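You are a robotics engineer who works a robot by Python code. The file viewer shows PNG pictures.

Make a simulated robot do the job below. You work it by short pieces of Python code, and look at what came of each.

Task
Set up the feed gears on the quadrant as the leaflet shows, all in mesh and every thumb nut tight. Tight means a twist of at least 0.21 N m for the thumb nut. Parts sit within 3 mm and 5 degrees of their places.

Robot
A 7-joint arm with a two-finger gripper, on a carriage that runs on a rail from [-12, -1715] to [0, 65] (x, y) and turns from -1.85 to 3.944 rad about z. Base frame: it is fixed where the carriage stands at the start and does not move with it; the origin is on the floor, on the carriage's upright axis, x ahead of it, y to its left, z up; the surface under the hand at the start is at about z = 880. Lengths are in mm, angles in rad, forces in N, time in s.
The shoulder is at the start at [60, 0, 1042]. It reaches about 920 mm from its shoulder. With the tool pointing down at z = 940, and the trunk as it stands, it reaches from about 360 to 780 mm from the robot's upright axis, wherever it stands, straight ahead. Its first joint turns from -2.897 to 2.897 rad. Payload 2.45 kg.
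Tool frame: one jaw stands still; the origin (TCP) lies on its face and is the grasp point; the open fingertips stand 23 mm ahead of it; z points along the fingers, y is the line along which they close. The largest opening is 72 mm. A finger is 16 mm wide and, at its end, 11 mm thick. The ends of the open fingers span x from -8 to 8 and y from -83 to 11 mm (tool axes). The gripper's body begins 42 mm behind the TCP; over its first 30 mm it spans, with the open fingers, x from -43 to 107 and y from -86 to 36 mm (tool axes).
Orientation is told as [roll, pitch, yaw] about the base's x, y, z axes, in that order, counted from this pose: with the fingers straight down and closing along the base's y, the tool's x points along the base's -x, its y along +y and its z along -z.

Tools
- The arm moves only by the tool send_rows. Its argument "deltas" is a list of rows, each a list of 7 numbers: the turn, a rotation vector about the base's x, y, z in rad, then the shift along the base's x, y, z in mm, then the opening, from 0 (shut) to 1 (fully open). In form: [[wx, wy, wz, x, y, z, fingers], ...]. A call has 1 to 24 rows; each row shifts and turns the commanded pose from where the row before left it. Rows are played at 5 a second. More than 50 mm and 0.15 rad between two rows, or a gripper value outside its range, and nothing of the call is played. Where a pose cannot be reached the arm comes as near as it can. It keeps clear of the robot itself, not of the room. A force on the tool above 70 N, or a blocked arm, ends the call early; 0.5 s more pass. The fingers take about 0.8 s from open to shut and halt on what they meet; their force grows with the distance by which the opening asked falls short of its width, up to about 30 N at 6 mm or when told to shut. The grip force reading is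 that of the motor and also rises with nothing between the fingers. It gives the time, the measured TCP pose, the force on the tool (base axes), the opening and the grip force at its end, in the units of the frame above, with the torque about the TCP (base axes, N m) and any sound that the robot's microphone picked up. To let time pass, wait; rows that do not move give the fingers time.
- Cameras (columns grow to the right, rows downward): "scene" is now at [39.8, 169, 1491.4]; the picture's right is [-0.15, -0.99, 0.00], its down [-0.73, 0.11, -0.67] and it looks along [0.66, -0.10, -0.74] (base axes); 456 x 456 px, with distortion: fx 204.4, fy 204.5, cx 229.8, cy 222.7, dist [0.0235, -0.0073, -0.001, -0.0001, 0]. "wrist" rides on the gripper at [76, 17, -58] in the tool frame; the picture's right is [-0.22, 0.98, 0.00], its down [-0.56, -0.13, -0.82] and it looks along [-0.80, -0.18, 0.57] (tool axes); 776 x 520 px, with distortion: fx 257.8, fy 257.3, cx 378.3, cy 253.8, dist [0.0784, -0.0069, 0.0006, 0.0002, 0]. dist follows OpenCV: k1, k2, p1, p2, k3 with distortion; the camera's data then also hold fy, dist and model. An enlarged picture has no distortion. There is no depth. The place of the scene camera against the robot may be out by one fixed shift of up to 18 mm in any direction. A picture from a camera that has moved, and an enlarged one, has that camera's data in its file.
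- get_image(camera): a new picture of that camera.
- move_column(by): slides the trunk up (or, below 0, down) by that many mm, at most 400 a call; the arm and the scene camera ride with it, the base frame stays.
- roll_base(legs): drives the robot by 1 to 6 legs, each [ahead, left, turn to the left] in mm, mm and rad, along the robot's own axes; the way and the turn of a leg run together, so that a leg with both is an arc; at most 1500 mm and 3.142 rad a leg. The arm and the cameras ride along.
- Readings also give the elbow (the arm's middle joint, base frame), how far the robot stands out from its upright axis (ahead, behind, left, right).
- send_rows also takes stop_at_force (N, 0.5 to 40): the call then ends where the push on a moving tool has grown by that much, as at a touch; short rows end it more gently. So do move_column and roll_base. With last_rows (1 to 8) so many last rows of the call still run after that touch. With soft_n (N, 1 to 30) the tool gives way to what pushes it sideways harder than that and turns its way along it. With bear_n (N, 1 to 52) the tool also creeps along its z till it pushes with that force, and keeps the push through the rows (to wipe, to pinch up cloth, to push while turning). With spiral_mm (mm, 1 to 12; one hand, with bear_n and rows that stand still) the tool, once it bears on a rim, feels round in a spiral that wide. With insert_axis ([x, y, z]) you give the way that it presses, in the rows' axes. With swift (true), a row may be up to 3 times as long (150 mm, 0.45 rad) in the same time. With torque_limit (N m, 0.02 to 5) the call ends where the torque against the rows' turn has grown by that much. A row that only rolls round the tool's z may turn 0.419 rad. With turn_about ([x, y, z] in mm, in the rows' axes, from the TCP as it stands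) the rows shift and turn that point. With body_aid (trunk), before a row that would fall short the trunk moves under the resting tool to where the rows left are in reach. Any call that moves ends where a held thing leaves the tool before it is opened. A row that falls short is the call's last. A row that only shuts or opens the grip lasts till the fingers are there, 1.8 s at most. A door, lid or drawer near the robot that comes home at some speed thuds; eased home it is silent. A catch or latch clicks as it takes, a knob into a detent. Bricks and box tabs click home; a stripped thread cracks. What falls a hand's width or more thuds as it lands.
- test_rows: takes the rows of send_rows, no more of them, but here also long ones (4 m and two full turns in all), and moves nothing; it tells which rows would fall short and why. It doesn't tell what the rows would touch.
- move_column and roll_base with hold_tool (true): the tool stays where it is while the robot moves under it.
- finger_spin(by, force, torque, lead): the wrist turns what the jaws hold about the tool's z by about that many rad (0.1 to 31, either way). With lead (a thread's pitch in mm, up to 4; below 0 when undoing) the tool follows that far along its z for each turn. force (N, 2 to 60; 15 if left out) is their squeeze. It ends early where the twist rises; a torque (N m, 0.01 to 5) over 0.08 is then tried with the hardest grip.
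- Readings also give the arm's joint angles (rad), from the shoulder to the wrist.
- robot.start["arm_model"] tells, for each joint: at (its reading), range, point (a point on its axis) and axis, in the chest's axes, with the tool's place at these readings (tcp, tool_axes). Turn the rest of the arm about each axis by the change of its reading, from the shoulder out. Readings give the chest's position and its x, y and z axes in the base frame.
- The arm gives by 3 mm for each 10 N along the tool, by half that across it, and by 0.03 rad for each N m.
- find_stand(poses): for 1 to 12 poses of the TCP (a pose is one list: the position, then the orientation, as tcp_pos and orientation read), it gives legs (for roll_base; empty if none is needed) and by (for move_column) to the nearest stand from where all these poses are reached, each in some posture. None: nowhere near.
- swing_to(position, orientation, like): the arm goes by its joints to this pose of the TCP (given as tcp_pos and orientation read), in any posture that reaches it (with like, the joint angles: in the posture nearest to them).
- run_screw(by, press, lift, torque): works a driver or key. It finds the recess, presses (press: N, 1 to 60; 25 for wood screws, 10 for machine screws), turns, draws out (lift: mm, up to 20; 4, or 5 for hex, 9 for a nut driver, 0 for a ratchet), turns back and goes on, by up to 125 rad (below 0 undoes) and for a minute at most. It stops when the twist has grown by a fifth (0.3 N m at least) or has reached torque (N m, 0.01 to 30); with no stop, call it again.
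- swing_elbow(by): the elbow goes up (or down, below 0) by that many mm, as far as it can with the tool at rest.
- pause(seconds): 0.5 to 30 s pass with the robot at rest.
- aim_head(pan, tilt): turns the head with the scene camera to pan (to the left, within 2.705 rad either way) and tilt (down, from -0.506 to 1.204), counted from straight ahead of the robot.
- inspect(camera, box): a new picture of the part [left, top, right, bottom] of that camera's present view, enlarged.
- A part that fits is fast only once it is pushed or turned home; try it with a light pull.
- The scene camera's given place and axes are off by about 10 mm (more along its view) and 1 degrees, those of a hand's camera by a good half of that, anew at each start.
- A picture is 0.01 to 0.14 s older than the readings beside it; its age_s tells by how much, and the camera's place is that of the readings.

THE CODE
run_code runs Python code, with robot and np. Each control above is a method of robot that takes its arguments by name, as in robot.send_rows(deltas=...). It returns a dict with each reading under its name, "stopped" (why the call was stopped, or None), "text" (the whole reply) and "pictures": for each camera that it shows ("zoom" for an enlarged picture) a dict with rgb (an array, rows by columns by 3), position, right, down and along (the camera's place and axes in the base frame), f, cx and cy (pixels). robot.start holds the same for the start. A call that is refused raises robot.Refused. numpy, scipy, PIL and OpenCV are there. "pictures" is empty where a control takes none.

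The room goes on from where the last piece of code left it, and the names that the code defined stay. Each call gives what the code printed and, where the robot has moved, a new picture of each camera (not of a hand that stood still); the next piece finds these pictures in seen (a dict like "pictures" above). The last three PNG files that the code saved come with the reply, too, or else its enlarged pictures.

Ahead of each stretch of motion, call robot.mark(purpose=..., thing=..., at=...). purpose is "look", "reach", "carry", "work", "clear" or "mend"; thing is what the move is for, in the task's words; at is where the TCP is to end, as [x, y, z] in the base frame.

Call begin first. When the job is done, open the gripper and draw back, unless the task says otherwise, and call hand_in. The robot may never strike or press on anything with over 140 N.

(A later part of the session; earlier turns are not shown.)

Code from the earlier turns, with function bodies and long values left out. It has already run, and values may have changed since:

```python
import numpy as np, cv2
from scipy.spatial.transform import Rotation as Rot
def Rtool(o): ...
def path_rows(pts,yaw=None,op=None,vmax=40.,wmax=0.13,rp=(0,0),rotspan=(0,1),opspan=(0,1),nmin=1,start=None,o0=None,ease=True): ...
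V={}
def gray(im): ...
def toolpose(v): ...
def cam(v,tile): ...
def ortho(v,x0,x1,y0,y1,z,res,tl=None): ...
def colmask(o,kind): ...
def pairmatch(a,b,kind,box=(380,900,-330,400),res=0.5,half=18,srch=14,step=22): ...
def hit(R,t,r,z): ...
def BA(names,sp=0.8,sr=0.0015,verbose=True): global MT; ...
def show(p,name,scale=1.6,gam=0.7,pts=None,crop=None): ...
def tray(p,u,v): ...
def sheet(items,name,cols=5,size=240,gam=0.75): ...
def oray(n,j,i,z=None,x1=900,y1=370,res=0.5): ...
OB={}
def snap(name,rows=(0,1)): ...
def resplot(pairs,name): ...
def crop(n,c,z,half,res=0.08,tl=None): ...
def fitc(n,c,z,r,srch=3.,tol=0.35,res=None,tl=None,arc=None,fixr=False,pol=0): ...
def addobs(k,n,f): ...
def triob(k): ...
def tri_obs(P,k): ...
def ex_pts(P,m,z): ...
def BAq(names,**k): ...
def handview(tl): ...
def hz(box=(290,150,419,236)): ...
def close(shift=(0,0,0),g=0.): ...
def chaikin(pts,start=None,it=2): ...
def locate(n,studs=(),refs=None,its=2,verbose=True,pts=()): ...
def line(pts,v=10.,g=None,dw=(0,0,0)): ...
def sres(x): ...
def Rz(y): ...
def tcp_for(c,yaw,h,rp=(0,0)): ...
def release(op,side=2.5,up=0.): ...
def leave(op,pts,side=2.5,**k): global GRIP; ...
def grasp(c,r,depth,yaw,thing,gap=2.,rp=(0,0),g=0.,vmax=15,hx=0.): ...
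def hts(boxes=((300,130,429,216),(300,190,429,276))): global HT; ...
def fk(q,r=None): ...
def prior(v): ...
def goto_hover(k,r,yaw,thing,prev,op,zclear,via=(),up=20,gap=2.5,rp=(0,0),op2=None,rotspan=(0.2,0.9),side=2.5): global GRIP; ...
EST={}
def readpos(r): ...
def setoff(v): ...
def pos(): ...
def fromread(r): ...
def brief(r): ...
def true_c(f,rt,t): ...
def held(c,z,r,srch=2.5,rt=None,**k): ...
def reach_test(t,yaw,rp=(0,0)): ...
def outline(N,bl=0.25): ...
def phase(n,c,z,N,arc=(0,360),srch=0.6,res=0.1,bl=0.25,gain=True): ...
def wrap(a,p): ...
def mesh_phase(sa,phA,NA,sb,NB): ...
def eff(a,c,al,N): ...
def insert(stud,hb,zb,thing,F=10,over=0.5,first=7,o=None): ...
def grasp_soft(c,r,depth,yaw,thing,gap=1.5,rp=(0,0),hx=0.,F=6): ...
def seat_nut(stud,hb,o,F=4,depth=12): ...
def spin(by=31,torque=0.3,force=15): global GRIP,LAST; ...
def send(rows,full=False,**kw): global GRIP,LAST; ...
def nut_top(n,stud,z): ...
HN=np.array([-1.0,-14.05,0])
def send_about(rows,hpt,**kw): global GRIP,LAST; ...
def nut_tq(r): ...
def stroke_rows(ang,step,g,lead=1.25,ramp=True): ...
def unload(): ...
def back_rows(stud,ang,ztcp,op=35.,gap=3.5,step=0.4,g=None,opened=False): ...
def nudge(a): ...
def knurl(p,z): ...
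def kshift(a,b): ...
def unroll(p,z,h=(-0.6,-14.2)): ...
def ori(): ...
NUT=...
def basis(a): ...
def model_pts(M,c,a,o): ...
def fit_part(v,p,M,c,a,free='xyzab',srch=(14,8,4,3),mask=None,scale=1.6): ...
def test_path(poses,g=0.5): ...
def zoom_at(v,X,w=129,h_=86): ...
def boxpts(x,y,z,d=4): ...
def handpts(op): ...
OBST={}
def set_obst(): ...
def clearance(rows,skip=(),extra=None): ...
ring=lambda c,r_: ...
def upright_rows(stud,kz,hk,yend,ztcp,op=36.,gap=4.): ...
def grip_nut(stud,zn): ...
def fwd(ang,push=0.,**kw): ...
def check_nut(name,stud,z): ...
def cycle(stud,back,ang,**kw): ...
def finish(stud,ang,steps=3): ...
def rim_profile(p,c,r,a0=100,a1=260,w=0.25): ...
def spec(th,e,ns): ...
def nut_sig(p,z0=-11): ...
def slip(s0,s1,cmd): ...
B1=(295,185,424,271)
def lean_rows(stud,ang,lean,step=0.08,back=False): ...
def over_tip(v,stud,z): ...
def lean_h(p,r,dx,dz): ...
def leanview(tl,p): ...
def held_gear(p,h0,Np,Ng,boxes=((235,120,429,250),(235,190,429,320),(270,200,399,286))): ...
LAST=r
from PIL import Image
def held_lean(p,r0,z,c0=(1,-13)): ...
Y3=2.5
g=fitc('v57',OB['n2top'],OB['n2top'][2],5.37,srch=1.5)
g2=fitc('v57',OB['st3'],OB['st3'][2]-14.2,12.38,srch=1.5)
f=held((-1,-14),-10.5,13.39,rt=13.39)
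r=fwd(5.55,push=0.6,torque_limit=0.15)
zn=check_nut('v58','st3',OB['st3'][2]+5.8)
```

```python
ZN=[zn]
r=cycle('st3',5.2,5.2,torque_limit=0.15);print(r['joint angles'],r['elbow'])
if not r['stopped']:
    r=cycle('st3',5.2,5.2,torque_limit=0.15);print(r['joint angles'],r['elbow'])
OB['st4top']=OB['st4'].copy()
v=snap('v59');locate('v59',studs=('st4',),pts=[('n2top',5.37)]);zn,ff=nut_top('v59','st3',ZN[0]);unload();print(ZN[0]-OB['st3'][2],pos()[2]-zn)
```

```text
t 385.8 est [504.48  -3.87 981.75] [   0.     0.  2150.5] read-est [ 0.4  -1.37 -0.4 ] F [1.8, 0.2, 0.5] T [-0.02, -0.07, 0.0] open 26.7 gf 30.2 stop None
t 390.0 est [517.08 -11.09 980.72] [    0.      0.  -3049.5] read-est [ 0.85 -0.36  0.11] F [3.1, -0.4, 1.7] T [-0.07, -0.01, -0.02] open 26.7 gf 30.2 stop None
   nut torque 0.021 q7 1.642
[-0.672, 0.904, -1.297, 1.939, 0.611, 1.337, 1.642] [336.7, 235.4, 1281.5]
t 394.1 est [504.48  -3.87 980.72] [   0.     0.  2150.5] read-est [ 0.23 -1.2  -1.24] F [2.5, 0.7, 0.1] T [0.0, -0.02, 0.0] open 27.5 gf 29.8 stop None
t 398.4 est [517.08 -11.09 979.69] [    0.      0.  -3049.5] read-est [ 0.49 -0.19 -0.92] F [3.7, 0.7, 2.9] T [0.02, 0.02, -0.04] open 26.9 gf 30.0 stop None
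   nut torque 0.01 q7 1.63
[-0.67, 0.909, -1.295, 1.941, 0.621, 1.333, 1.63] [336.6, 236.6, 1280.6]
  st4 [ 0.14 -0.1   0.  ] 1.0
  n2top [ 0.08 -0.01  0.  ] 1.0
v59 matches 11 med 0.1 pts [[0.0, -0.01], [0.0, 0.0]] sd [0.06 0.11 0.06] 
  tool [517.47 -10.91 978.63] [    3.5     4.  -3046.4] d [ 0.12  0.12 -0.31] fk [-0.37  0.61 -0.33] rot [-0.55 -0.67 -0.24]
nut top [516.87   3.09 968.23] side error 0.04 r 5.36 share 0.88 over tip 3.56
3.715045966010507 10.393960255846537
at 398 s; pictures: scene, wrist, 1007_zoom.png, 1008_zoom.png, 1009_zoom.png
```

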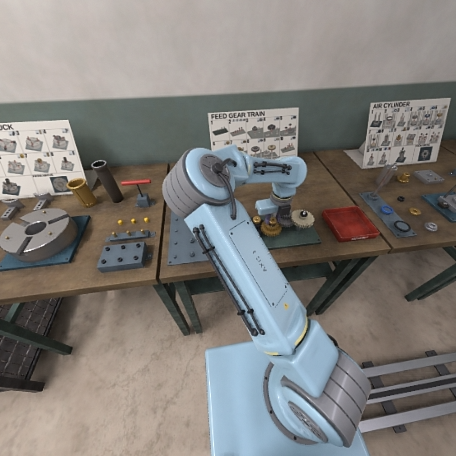

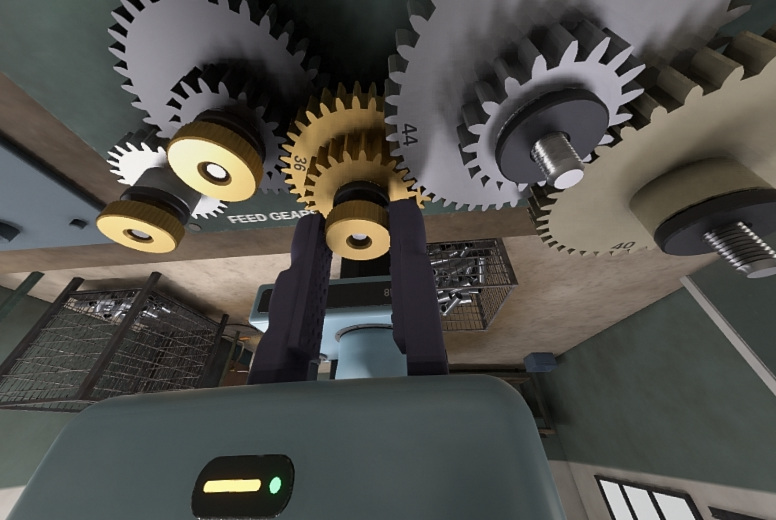

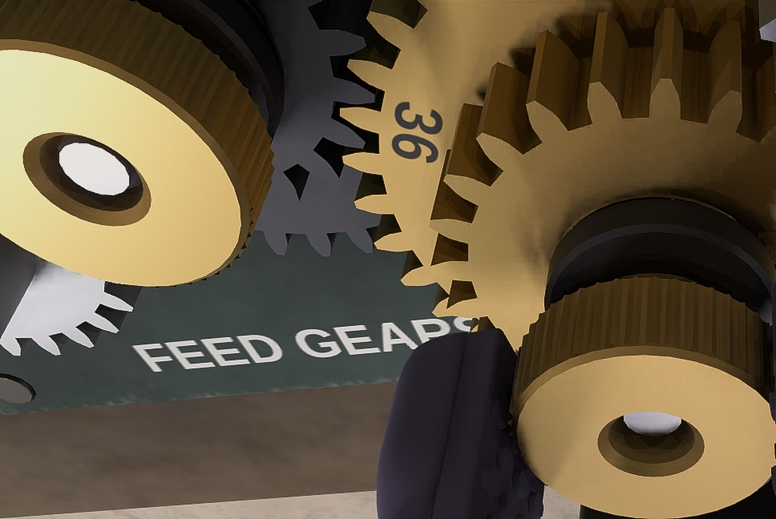

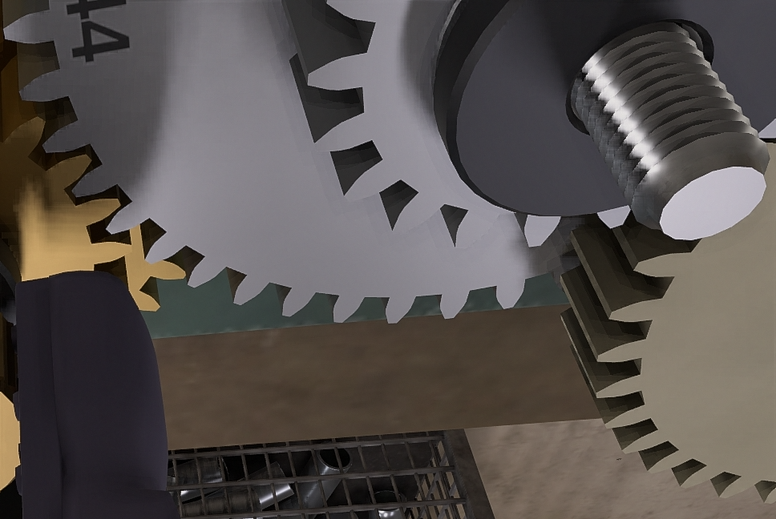

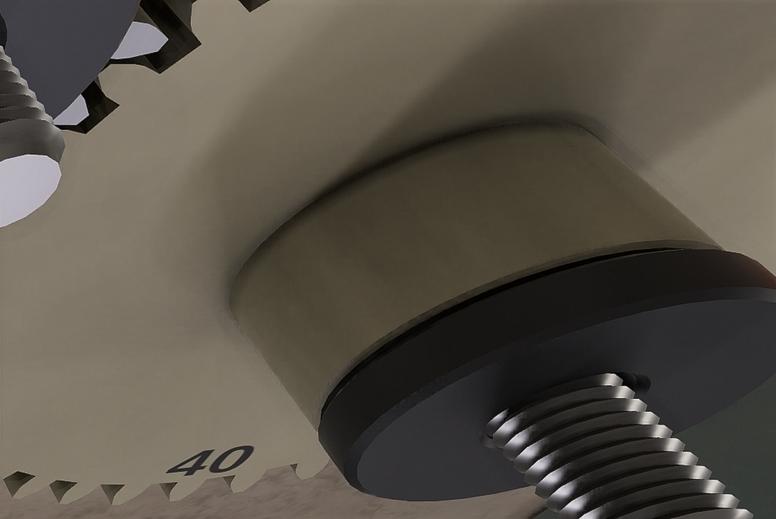

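```python
ZN=[zn+0.05]
r=cycle('st3',5.2,5.2,torque_limit=0.15)
if not r['stopped']:
    r=cycle('st3',5.3,3.2,torque_limit=0.15);print(r['joint angles'],r['elbow'])
v=snap('v60');locate('v60');zn,ff=nut_top('v60','st3',ZN[0]);print(ZN[0]-OB['st3'][2],pos()[2]-zn)
ims=over_tip(V['v60'],'st3',zn)
```

```text
t 402.7 est [504.5   -3.91 979.58] [   0.     0.  2153.6] read-est [ 0.1  -0.48 -0.47] F [1.6, 0.7, 0.8] T [0.0, 0.02, 0.03] open 26.9 gf 29.8 stop None
t 406.9 est [517.12 -11.09 978.55] [    0.      0.  -3046.4] read-est [-0.31  0.44 -0.35] F [1.9, 1.5, 1.8] T [-0.07, -0.01, 0.0] open 26.9 gf 29.5 stop None
   nut torque 0.027 q7 1.639
t 411.7 est [505.26  -5.11 978.55] [   0.     0.  2253.6] read-est [-0.03  0.38 -1.09] F [1.4, -0.4, -0.1] T [-0.02, 0.06, 0.03] open 26.9 gf 30.3 stop None
t 414.5 est [528.77  10.39 977.91] [   0.     0.  -946.4] read-est [-0.01  0.39 -0.78] F [-0.4, 1.6, 0.2] T [-0.07, 0.03, 0.09] open 26.9 gf 29.9 stop None
   nut torque 0.11 q7 0.124
[-0.401, 0.592, -0.698, 1.923, 0.271, 0.939, 0.124] [299.4, 134.1, 1356.4]
v60 matches 348 med 0.11 pts [] sd [0.06 0.07 0.06] 
  tool [528.96  10.16 976.6 ] [   3.5   -7.2 -949.7] d [ 0.26 -0.13 -0.8 ] fk [ 0.2  -0.66 -0.77] rot [-0.89 -1.06  0.02]
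nut top [516.89   3.05 966.44] side error 0.03 r 5.39 share 0.76 over tip 1.77
1.9430437019374267 10.16222217622419
st3 over tip 1.938 side 0.004 0.76 0.92
at 415 s; pictures: scene, wrist, 1022_zoom.png, 1023_zoom.png, 1024_zoom.png
```

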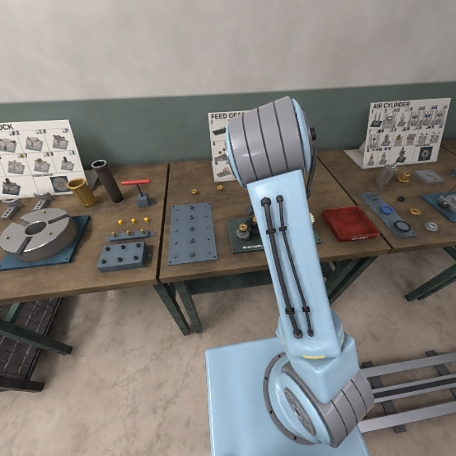

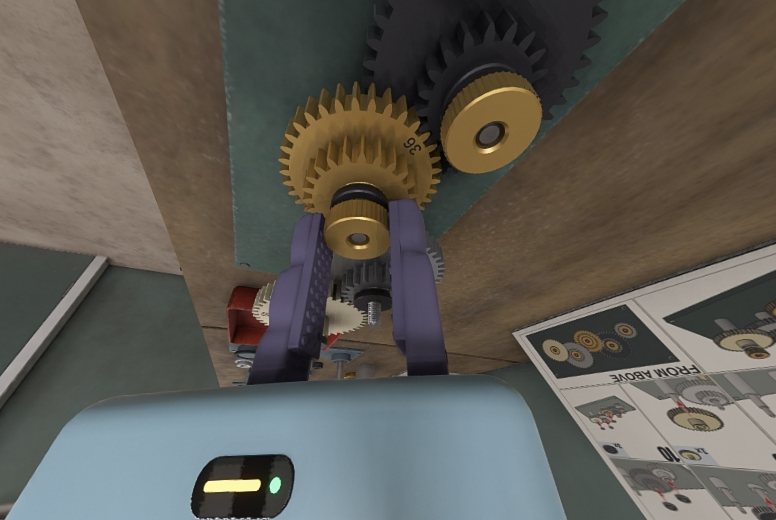

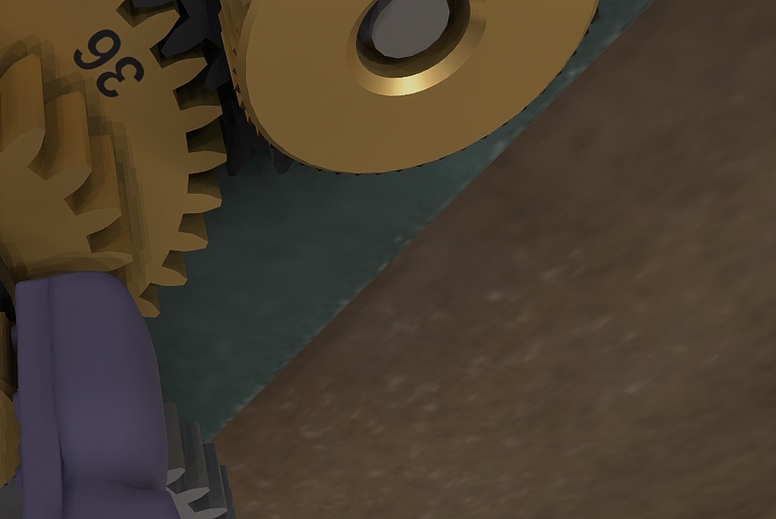

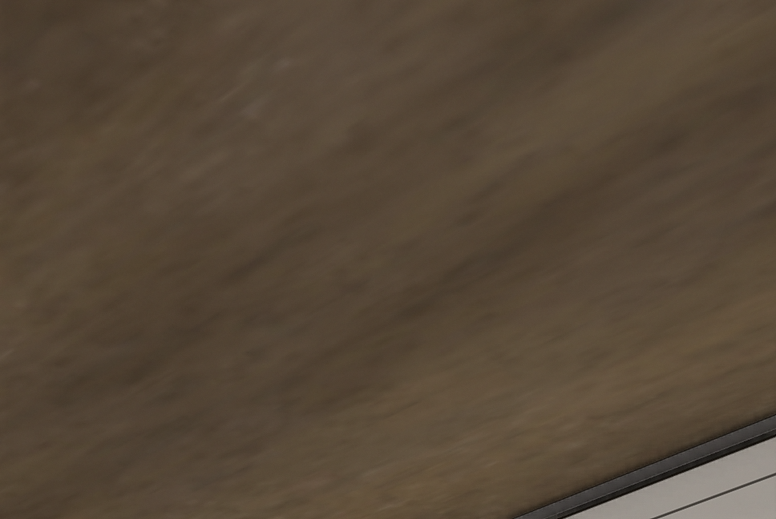

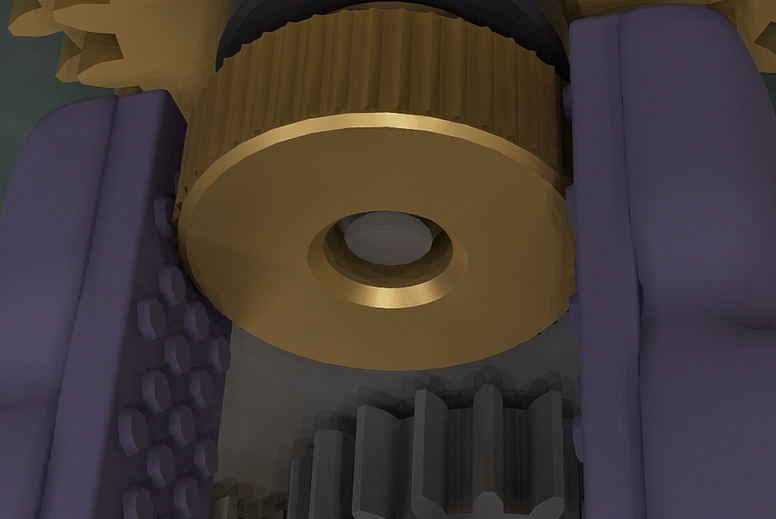

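```python
s0=nut_sig(hz(B1),-10.2)
rows=lean_rows('st3',1.35,4.0,step=0.1)
robot.mark(purpose='work',thing='thumb nut',at=(pos()+rows[:,3:6].sum(0)).tolist())
r=robot.send_rows(deltas=np.array([[*w[:3],*(w[3:6]),0] for w in rows]).tolist()) if False else None
t_cmd=pos()+rows[:,3:6].sum(0);R_cmd=Rz(rows[:,2].sum())@EST['R']
r=send(np.vstack([rows,[[0,0,0,0,0,0,0]]*3]))
print(r['text']);print('nut torque',nut_tq(r))
s1=nut_sig(hz(B1),-10.2);slip(s0,s1,1.35);print(s0['c'],s1['c'])
if not r['stopped']: EST['t']=t_cmd;EST['R']=R_cmd
```

```text
! fell short? [523.47  -4.53 976.59]
t 418.2 est [526.49  -7.2  976.09] [   11.6    -5.3 -2299.8] read-est [0. 0. 0.] F [9.5, -5.2, 0.6] T [0.02, -0.05, 0.09] open 26.9 gf 30.0 stop None
   ! mean force: [8.87, -4.98, 0.26]
clock: 418.2
tcp_pos: [527.8, -4.8, 977.1]
orientation: [0.01, -0.006, -2.298]
contact_force: [9.5, -5.2, 0.6]
mean force: [8.87, -4.98, 0.26]
ft_torque: [0.02, -0.05, 0.09]
opening: 26.9
grasp_force: 30.0
joint angles: [-0.597, 0.771, -1.089, 1.922, 0.517, 1.145, 1.108]
elbow: [319.9, 198.3, 1315.6]
joints allow a turn about the tool's z of: [3.316, -5.585]
trunk travel left (down, up): [-520.0, 70.0]
robot x, y, heading: [1.8, 60.5, 0.004]
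stands out: [621.0, 228.0, 226.0, 1986.0]
chest position: [0.8, 59.6, 1036.7]
chest axes: [[1.0, 0.0036, -0.0008], [-0.0036, 1.0, 0.0004], [0.0008, -0.0004, 1.0]]
head pan, tilt: [-0.155, 0.836]
nut torque 0.12124307047921175
   slip deg 1.6 of 77.3 (knurl 1.6 rim 2.7 )
[ -0.86 -14.15 -10.44] [ -0.72 -14.19 -10.44]
at 418 s; pictures: scene, wrist, 1026_zoom.png, 1028_zoom.png
```

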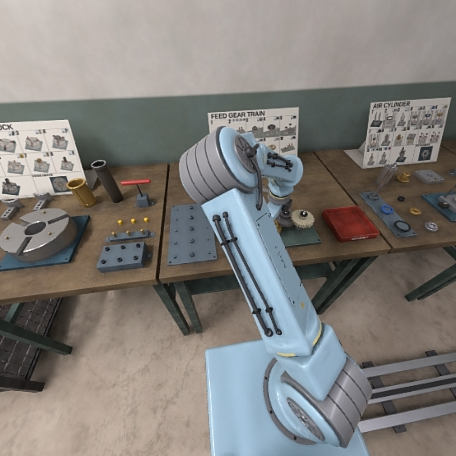

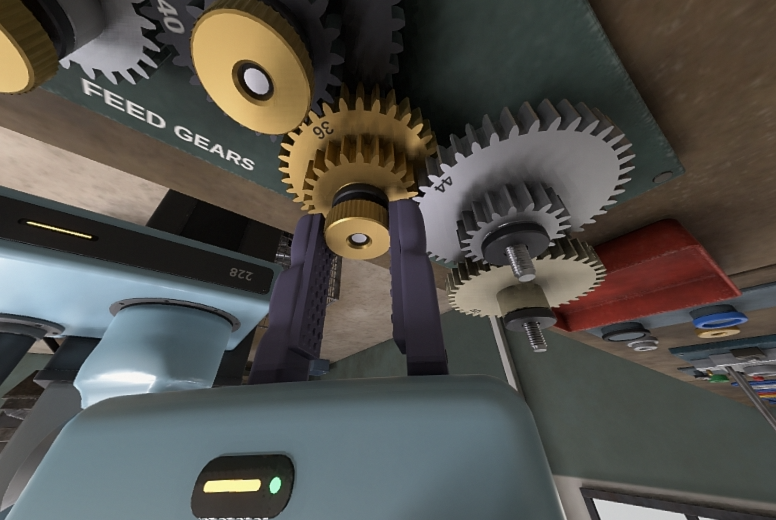

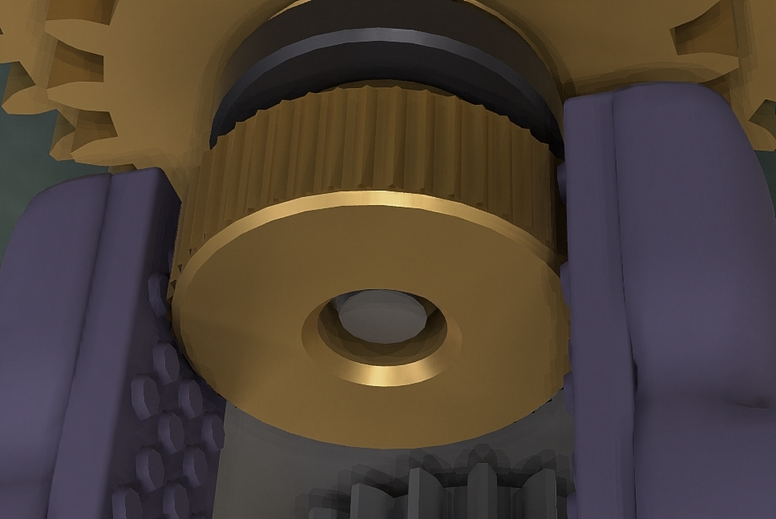

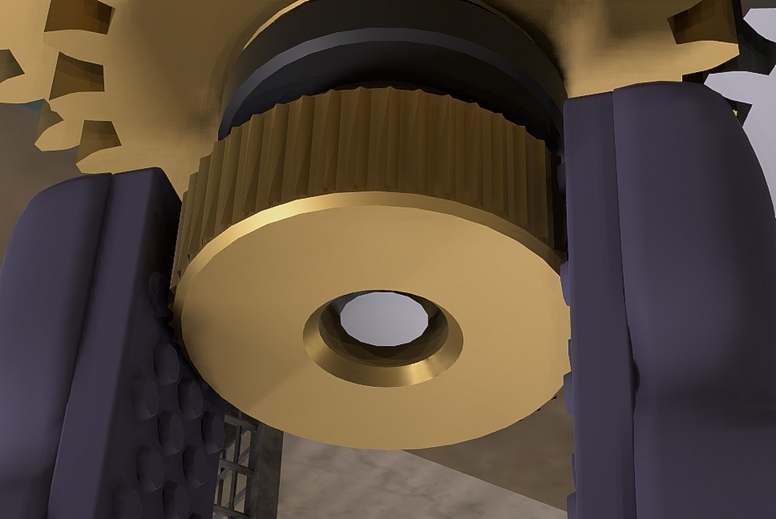

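```python
E0={k:np.copy(v_) for k,v_ in EST.items()}
fromread(LAST)
v=snap('v61');locate('v61',studs=('st4','st5'),pts=[('n2top',5.37)]);zn,ff=nut_top('v61','st3',OB['st3'][2]+1.7)
ims=over_tip(V['v61'],'st3',zn)+over_tip(V['v61'],'st2',OB['st2'][2]+1.75)
print(pos(),E0['t'])
EST['t']=E0['t'];EST['R']=E0['R']
sheet(ims) if False else None
```

```text
st4 [0.8 0.8 0. ] 0.0
  st5 [0.8 0.8 0. ] 0.0
  n2top [-0.09  0.15  0.  ] 0.72
v61 matches 117 med 0.11 pts [[-0.0, 0.01]] sd [0.12 0.06 0.12] 
  tool [526.27  -7.   976.52] [   11.7    -5.4 -2298.9] d [ 0.2  -0.32 -0.34] fk [ 0.26  0.28 -0.13] rot [-0.74 -1.14  0.25]
nut top [516.84   3.1  966.32] side error 0.06 r 5.36 share 0.86 over tip 1.65
st3 over tip 1.775 side 0.011 0.88 1.0
st2 over tip 1.695 side 0.002 0.72 1.0
[526.27  -7.   976.52] [523.47  -4.53 976.59]
at 418 s; pictures: 1038_zoom.png, 1039_zoom.png, 1040_zoom.png
```

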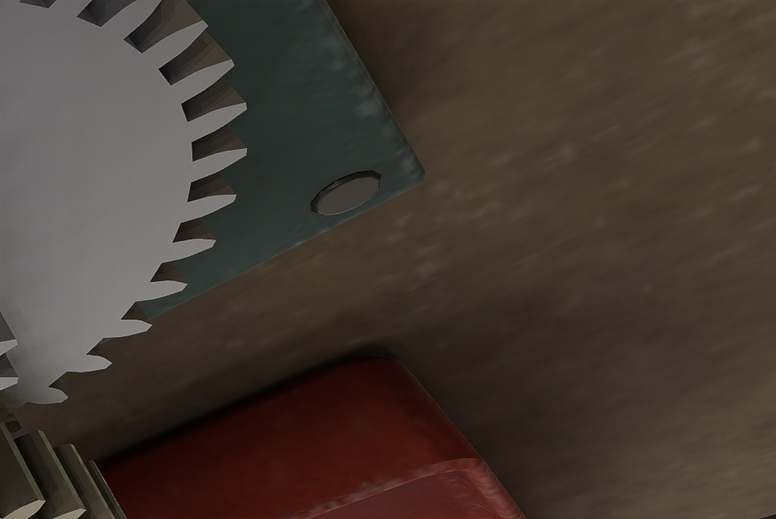

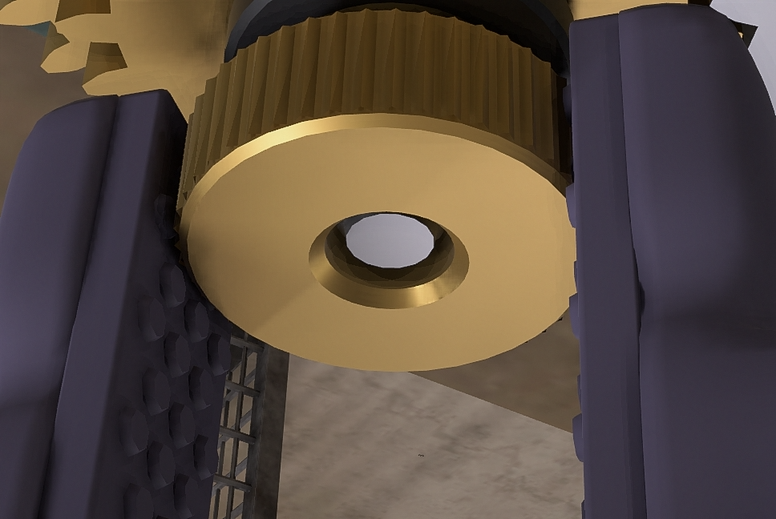

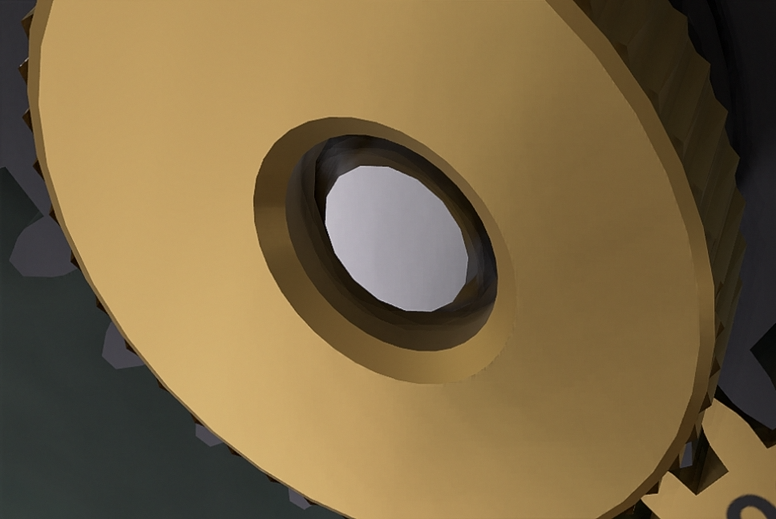

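```python
def leaned(stud,ang,lean,step=0.1,z0=-10.4,**kw):
    s0=nut_sig(hz(B1),z0)
    rows=lean_rows(stud,ang,lean,step=step)
    t_cmd=pos()+rows[:,3:6].sum(0);R_cmd=Rz(rows[:,2].sum())@EST['R']
    robot.mark(purpose='work',thing='thumb nut',at=t_cmd.tolist())
    r=send(rows,**kw);print('nut torque',round(nut_tq(r),3),r['ft_torque'])
    s1=nut_sig(hz(B1),z0);slip(s0,s1,ang);print(s0['c'],s1['c'])
    if not r['stopped']: EST['t']=t_cmd;EST['R']=R_cmd
    return r
def measure(name,stud,others=(),**k):
    E0={k_:np.copy(v_) for k_,v_ in EST.items()}
    fromread(LAST);snap(name);locate(name,**k)
    for s in (stud,)+tuple(others): over_tip(V[name],s,OB[s][2]+1.75)
    EST['t']=E0['t'];EST['R']=E0['R']
r=leaned('st3',0.6,2.5,step=0.15)
measure('v62','st3',('st2',),pts=[('n2top',5.37)])
```

```text
! fell short? [517.44  -4.51 976.58]
t 419.6 est [519.91 -10.73 976.87] [   15.7    -3.9 -2890.4] read-est [0. 0. 0.] F [8.4, -13.1, 0.8] T [-0.2, -0.09, 0.27] open 26.9 gf 30.0 stop None
nut torque 0.333 [-0.2, -0.09, 0.27]
   slip deg 9.1 of 34.4 (knurl 1.6 rim -1.3 )
[ -0.91 -14.11 -10.33] [ -0.3  -14.28 -10.73]
  n2top [0.41 0.12 0.  ] 0.93
v62 matches 8 med 0.31 pts [[0.0, 0.0]] sd [0.21 0.4  0.33] 
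  tool [519.47 -10.46 976.84] [   13.4    -3.5 -2889.9] d [ 0.01  0.06 -0.56] fk [-0.29  0.14  0.14] rot [ 0.9  -0.93  0.91]
st3 over tip 1.744 side 0.011 1.0 1.0
st2 over tip 1.706 side 0.0 0.94 1.0
at 420 s; pictures: scene, wrist, 1052_zoom.png, 1053_zoom.png, 1054_zoom.png
```

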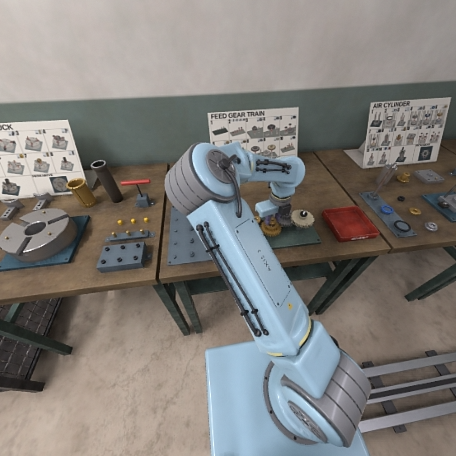

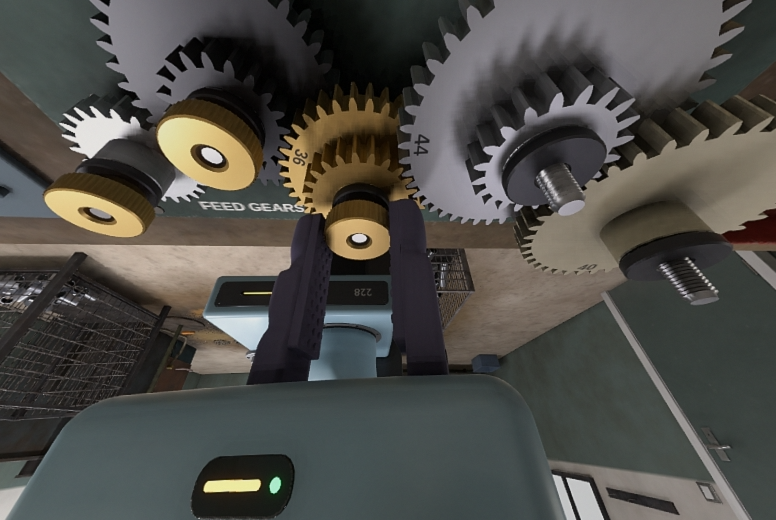

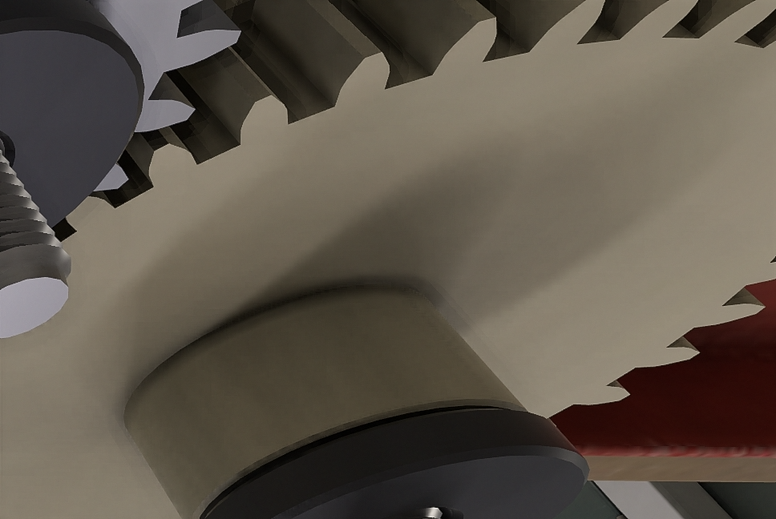

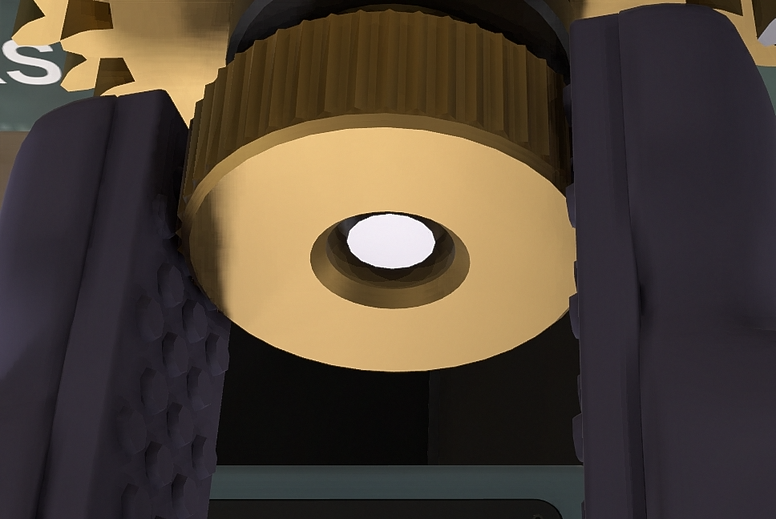

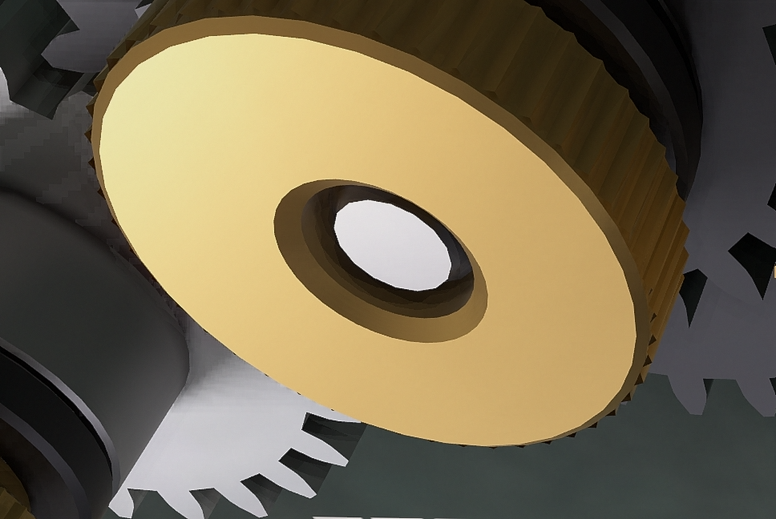

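```python
def ray(v,uv):
    p=v['full'];K=np.array([[257.8,0,378.3],[0,257.3,253.8],[0,0,1]]);d=np.array([0.0784,-0.0069,0.0006,0.0002,0])
    x=cv2.undistortPoints(np.array([[uv]],float),K,d)[0,0];return x
def tri(obs):
    A=np.zeros((3,3));b=np.zeros(3)
    for n,uv in obs:
        v=V[n];x=ray(v,uv);d=v['R']@np.r_[x,1];d/=np.linalg.norm(d);M=np.eye(3)-np.outer(d,d);A+=M;b+=M@v['t']
    return np.linalg.solve(A,b)
print('tall peg',tri([('v54',(260,94)),('v52',(566,177))]))
OB['nC'][:2]=[809.3,278.8]
for yw,pt in ((16,-15),(16,-17),(16,-19),(8,-19),(-150,15),(-150,17),(-150,19),(-150,21),(-160,17),(-160,19)):
    o=[0,np.radians(pt),np.radians(yw)];s=np.sign(pt)
    hh=lean_h(-abs(o[1]),14,5.4,13.5)
    if s>0: hh[0]=-1-(hh[0]+1)
    e=tcp_for(OB['nC'],o[2],hh,o[:2])
    print(yw,pt,hh,e,test_path([(np.r_[pos()[:2],1040],ori()),(e+[-10,0,60],o),(e+[0,0,20],o),(e,o)]))
```

```text
tall peg [704.35 295.65 901.75]
16 -15 [ -0.29 -14.   -10.66] [803.06 291.57 907.24] (8, 'every row is in reach')
16 -17 [  0.11 -14.   -10.97] [802.26 291.34 907.33] (8, 'every row is in reach')
16 -19 [  0.5  -14.   -11.29] [801.45 291.11 907.39] (8, 'every row is in reach')
8 -19 [  0.5  -14.   -11.29] [803.24 292.09 907.39] (8, 'every row is in reach')
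-150 15 [ -1.71 -14.   -10.66] [812.48 264.47 906.73] (4, 'would fall short: row 3, 4 (row 3: the arm is stretched; short by 20.0 mm and 0.0 rad; no clear posture reaches the last pose from here; it does with the tool turned by [0.262, -0.454, 0.0] rad about the base axes; with body_aid the robot looks for a place from which the rows are in reach)')
-150 17 [ -2.11 -14.   -10.97] [811.77 264.06 906.75] (4, 'every row is in reach')
-150 19 [ -2.5  -14.   -11.29] [811.07 263.65 906.74] (4, 'every row is in reach')
-150 21 [ -2.88 -14.   -11.63] [810.36 263.25 906.7 ] (4, 'every row is in reach')
-160 17 [ -2.11 -14.   -10.97] [809.18 263.86 906.75] (4, 'every row is in reach')
-160 19 [ -2.5  -14.   -11.29] [808.41 263.58 906.74] (4, 'every row is in reach')
at 420 s; pictures: scene, wrist
```

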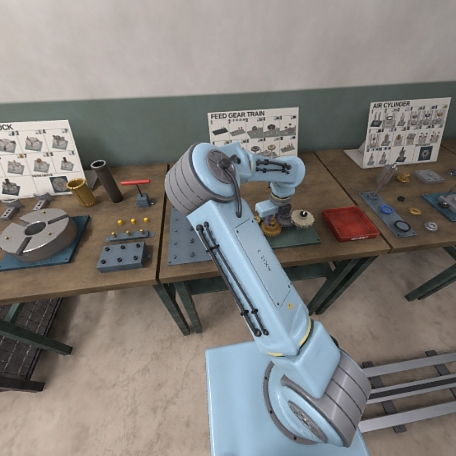

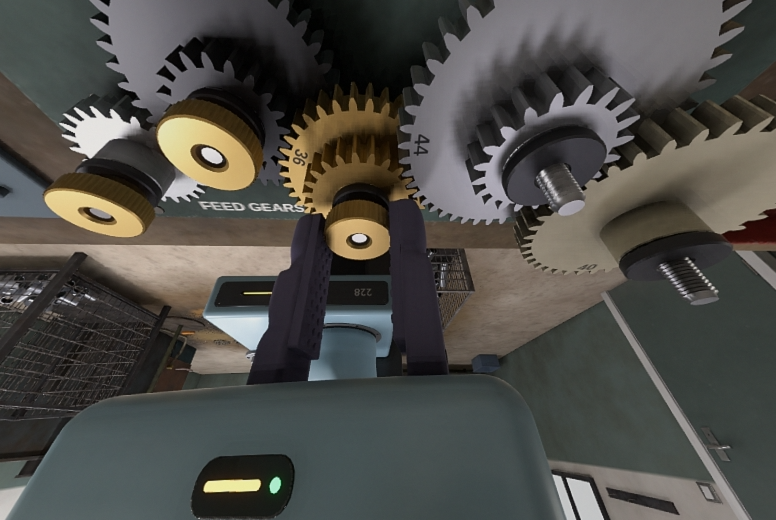

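```python
def let_go(lean,op=36):
    """take the side load off, open and free the fixed jaw"""
    y=Rtool(ori())[:,1]
    robot.mark(purpose='clear',thing='thumb nut',at=(pos()+y*(lean+2.5)).tolist())
    return send([[0,0,0,*(y*lean),0],[0,0,0,0,0,0,op/72],[0,0,0,*(y*2.5),op/72]])
OBST['n3']=(*OB['st3'][:2],14.2,966.5);OBST['pegT']=(704.3,295.6,9,902)
r=let_go(6.5)
YC=np.radians(16);PC=np.radians(-17)
hh=lean_h(PC,14,5.2,13.3);print(hh)
hov=tcp_for(OB['nC']+[0,0,20],YC,hh-[0,2.5,0],(0,PC));print(hov)
p0=pos()
rows=path_rows(chaikin([[p0[0],p0[1],1045],[640,130,1030],[hov[0]-20,hov[1]-12,965],hov]),yaw=YC,rp=(0,PC),rotspan=(0.12,0.9),vmax=42,wmax=0.25)
print(len(rows));clearance(rows);tx=robot.test_rows(deltas=rows.tolist())['text'];print(tx)
if 'every' in tx:
    robot.mark(purpose='reach',thing='thumb nut',at=hov.tolist())
    r=send(rows,swift=True);print(r['joint angles'],r['elbow'])
    snap('v63')
    fw=fitc(V['v63'],OB['nC'][:2],OB['nC'][2],13.39,srch=5);print(fw['c'],fw['r'],fw['share'])
    Image.fromarray(fw['ov']).save('ov.png')
```

```text
t 420.9 est [519.6  -13.25 976.61] [    3.5    -7.2 -2899.7] read-est [ 0.11  0.29 -0.75] F [-0.2, 0.3, -0.8] T [0.02, -0.03, 0.03] open 35.9 gf 0.2 stop None
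[ -0.14 -14.   -11.1 ]
[801.76 293.8  927.53]
21
[(('fix', 'n3'), 2.4), (('mov', 'n3'), 6.3), (('fix', 'nC'), 7.0), (('mov', 'nC'), 10.1), (('fix', 'w3'), 10.3), (('fix', 'st3'), 12.1), (('mov', 'w3'), 12.1)]
every row is in reach
t 425.5 est [801.76 293.8  927.53] [  -0.  -296.7  279.3] read-est [ 0.7  -0.9  -0.77] F [1.1, 0.2, -0.5] T [-0.03, 0.04, -0.01] open 35.9 gf 0.0 stop None
[-0.365, 1.279, -0.304, 0.48, -0.059, 1.306, -0.424] [434.3, 194.1, 1119.1]
[807.5  279.67 896.87] 13.817731568224277 0.5333333333333333
at 425 s; pictures: scene, wrist, ov.png
```

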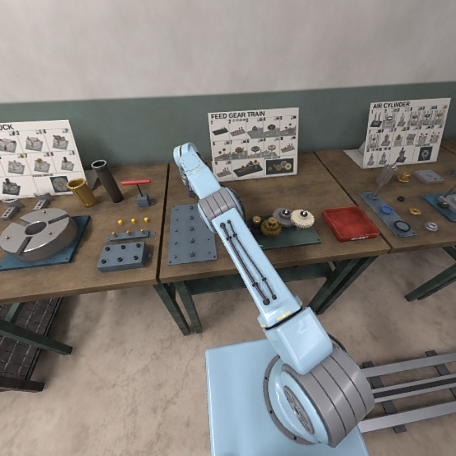

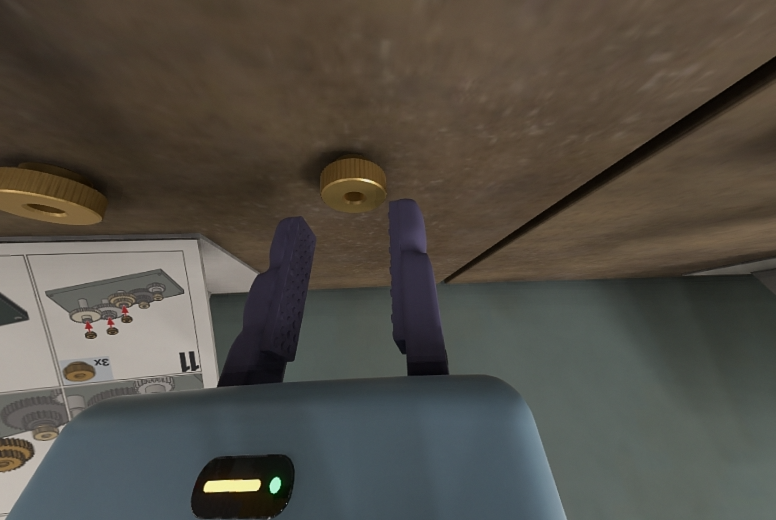

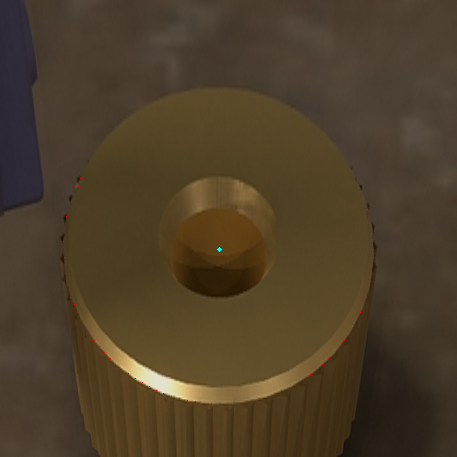

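```python
v=V['v63'];pz=zoom_at(v,OB['nC']-[0,0,5])
c,a=fit_part(v,pz,NUT,[808.8,279.7,896.87],[0,0,-1],free='xyz',srch=(8,5,3,3))
w=dict(v,tiles=[pz])
g=fitc(w,c[:2],c[2],13.39,srch=0.6,tol=0.2);print(g['c'],g['r'],g['share'],true_c(g,13.39,v['t']))
g=fitc(w,c[:2],c[2],5.37,srch=0.6,tol=0.2);print(g['c'],g['r'],g['share'])
```

```text
fit [808.59 279.71 896.89] [0.0, 0.0, -1.0] n 309 inliers 260
[808.58 279.69 896.89] 13.38717856456957 0.7 [808.6  279.69 896.88]
[808.57 279.73 896.89] 5.3822889074090385 0.875
at 425 s; pictures: fit.png
```

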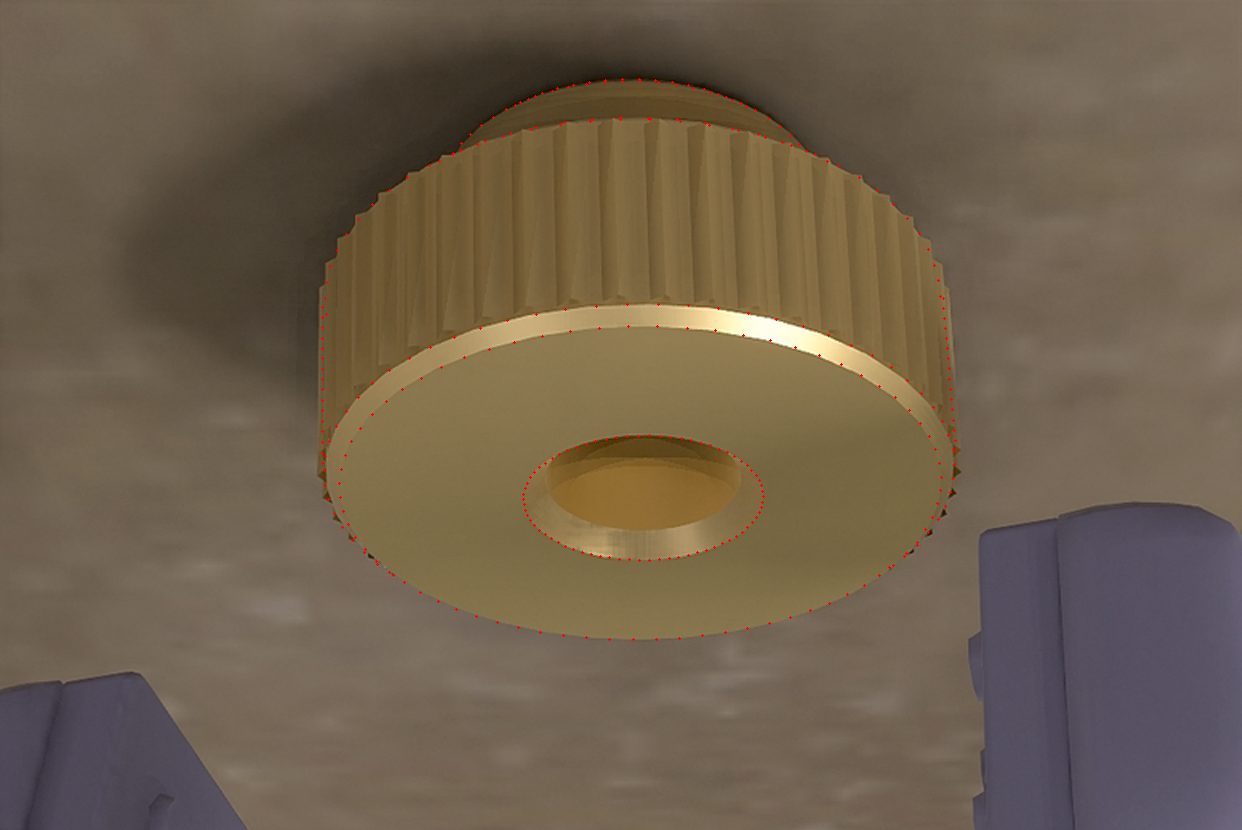

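```python
def grasp_lean(c,yaw,p,hh,thing,gap=1.8):
    e=tcp_for(c,yaw,hh-[0,0.2,0],(0,p));m=tcp_for(c,yaw,hh-[0,gap,0],(0,p))
    robot.mark(purpose='reach',thing=thing,at=e.tolist())
    rows=line([[m[0],m[1],pos()[2]-5],m+[0,0,2.5],e],v=10)
    tx=robot.test_rows(deltas=rows.tolist())['text'];assert 'every' in tx,tx
    r=send(rows,stop_at_force=6)
    if r['stopped']: return r
    return send([[0,0,0,0,0,0,0]])
def nut_in_hand(c,a):
    pz=hz(B1);return fit_part(handview([pz]),pz,NUT,c,a,free='xyzab',srch=(10,6,4,3))
r=grasp_lean(c,YC,PC,hh,'thumb nut')
ax0=Rot.from_euler('y',-PC).as_matrix()@[0,0,-1]
ch,ah=nut_in_hand(hh,ax0);print(ax0)
```

```text
t 426.7 est [801.68 292.51 907.55] [  -0.  -296.7  279.3] read-est [0.52 0.47 0.23] F [0.6, 0.3, -0.3] T [0.0, -0.02, -0.06] open 35.9 gf 0.1 stop None
t 427.5 est [801.68 292.51 907.55] [  -0.  -296.7  279.3] read-est [0.63 0.05 0.28] F [1.2, -0.4, -0.8] T [0.01, -0.01, 0.0] open 26.7 gf 30.0 stop None
   ! mean force: [-0.07, 0.09, 0.07]
fit [  0.32 -14.   -11.01] [-0.291, 0.004, -0.957] n 283 inliers 250
[-0.29  0.   -0.96]
at 428 s; pictures: scene, wrist, fit.png
```

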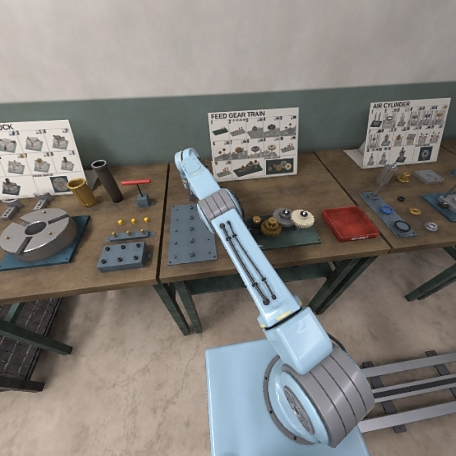

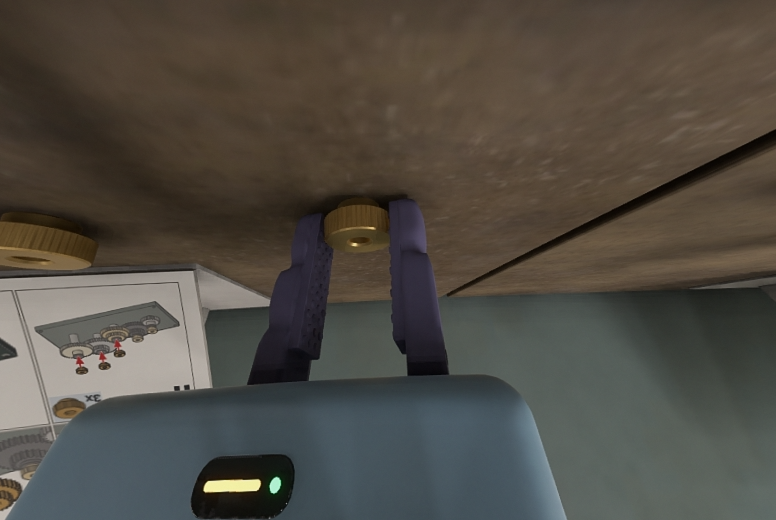

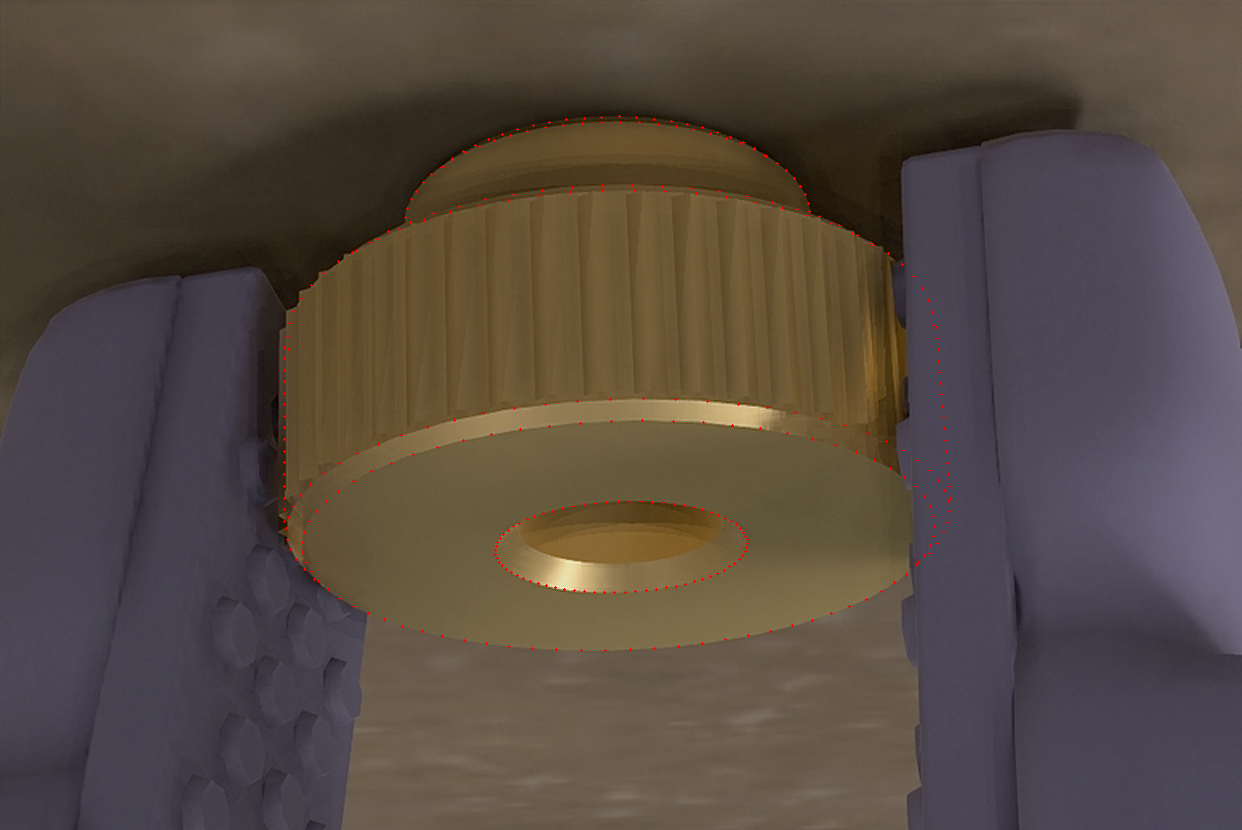

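```python
def nut_pts(c,a):
    b=np.cross(a,[0,1,0]);b/=np.linalg.norm(b);d=np.cross(a,b);th=np.linspace(0,2*np.pi,24)
    return np.vstack([c+a*dz+rr*(np.outer(np.cos(th),b)+np.outer(np.sin(th),d)) for rr,dz in((14,10),(9,16))])
hb=ch+16*ah
hov=tcp_for(OB['st4']+[0,0,7],YC,hb,(0,PC));print(hov)
p0=pos()
rows=path_rows(chaikin([[p0[0]-8,p0[1]-2,960],[660,120,1005],[hov[0]+16,hov[1]+24,1022],hov]),vmax=32)
clearance(rows,extra=nut_pts(ch,ah),skip=('nC',));tx=robot.test_rows(deltas=rows.tolist())['text'];print(len(rows),tx)
clearance(np.vstack([rows,[0,0,0,0,0,-17,0]]),skip=('nC','st4'))
if 'every' in tx:
    robot.mark(purpose='carry',thing='thumb nut',at=hov.tolist())
    r=send(rows);print(r['joint angles'],r['elbow'])
    snap('v64');ov=locate('v64')
    ch,ah=nut_in_hand(ch,ah)
OBST.pop('nC')
```

```text
[ 541.25  -44.67 1012.15]
[(('held', 'bench'), 6.7), (('held', 'st4'), 8.3), (('fix', 'bench'), 9.0), (('mov', 'bench'), 9.0), (('mov', 'st4'), 12.6), (('fix', 'st4'), 14.0), (('held', 'w4'), 21.1)]
19 every row is in reach
[(('mov', 'w4'), 6.7), (('fix', 'w4'), 6.7), (('fix', 'bench'), 9.0), (('mov', 'bench'), 9.0), (('fix', 'p4'), 12.2), (('mov', 'p4'), 12.2), (('mov', 'g5'), 12.2)]
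t 431.7 est [ 541.25  -44.67 1012.15] [  -0.  -296.7  279.3] read-est [ 0.13 -0.68 -2.15] F [0.1, 0.0, -0.9] T [0.0, -0.03, 0.0] open 26.7 gf 29.6 stop None
[0.192, 0.412, -0.105, 1.979, 0.234, 0.616, -1.037] [250.9, 19.2, 1396.1]
v64 matches 1935 med 0.1 pts [] sd [0.01 0.03 0.02] 
  tool [ 542.03  -44.67 1010.88] [  -2.8 -296.   283.2] d [ 0.82  0.4  -0.24] fk [ 1.17 -0.16  0.16] rot [ 1.22 -0.57 -0.  ]
fit [  0.37 -14.01 -11.06] [-0.29, 0.004, -0.957] n 272 inliers 230
at 432 s; pictures: scene, wrist, fit.png
```

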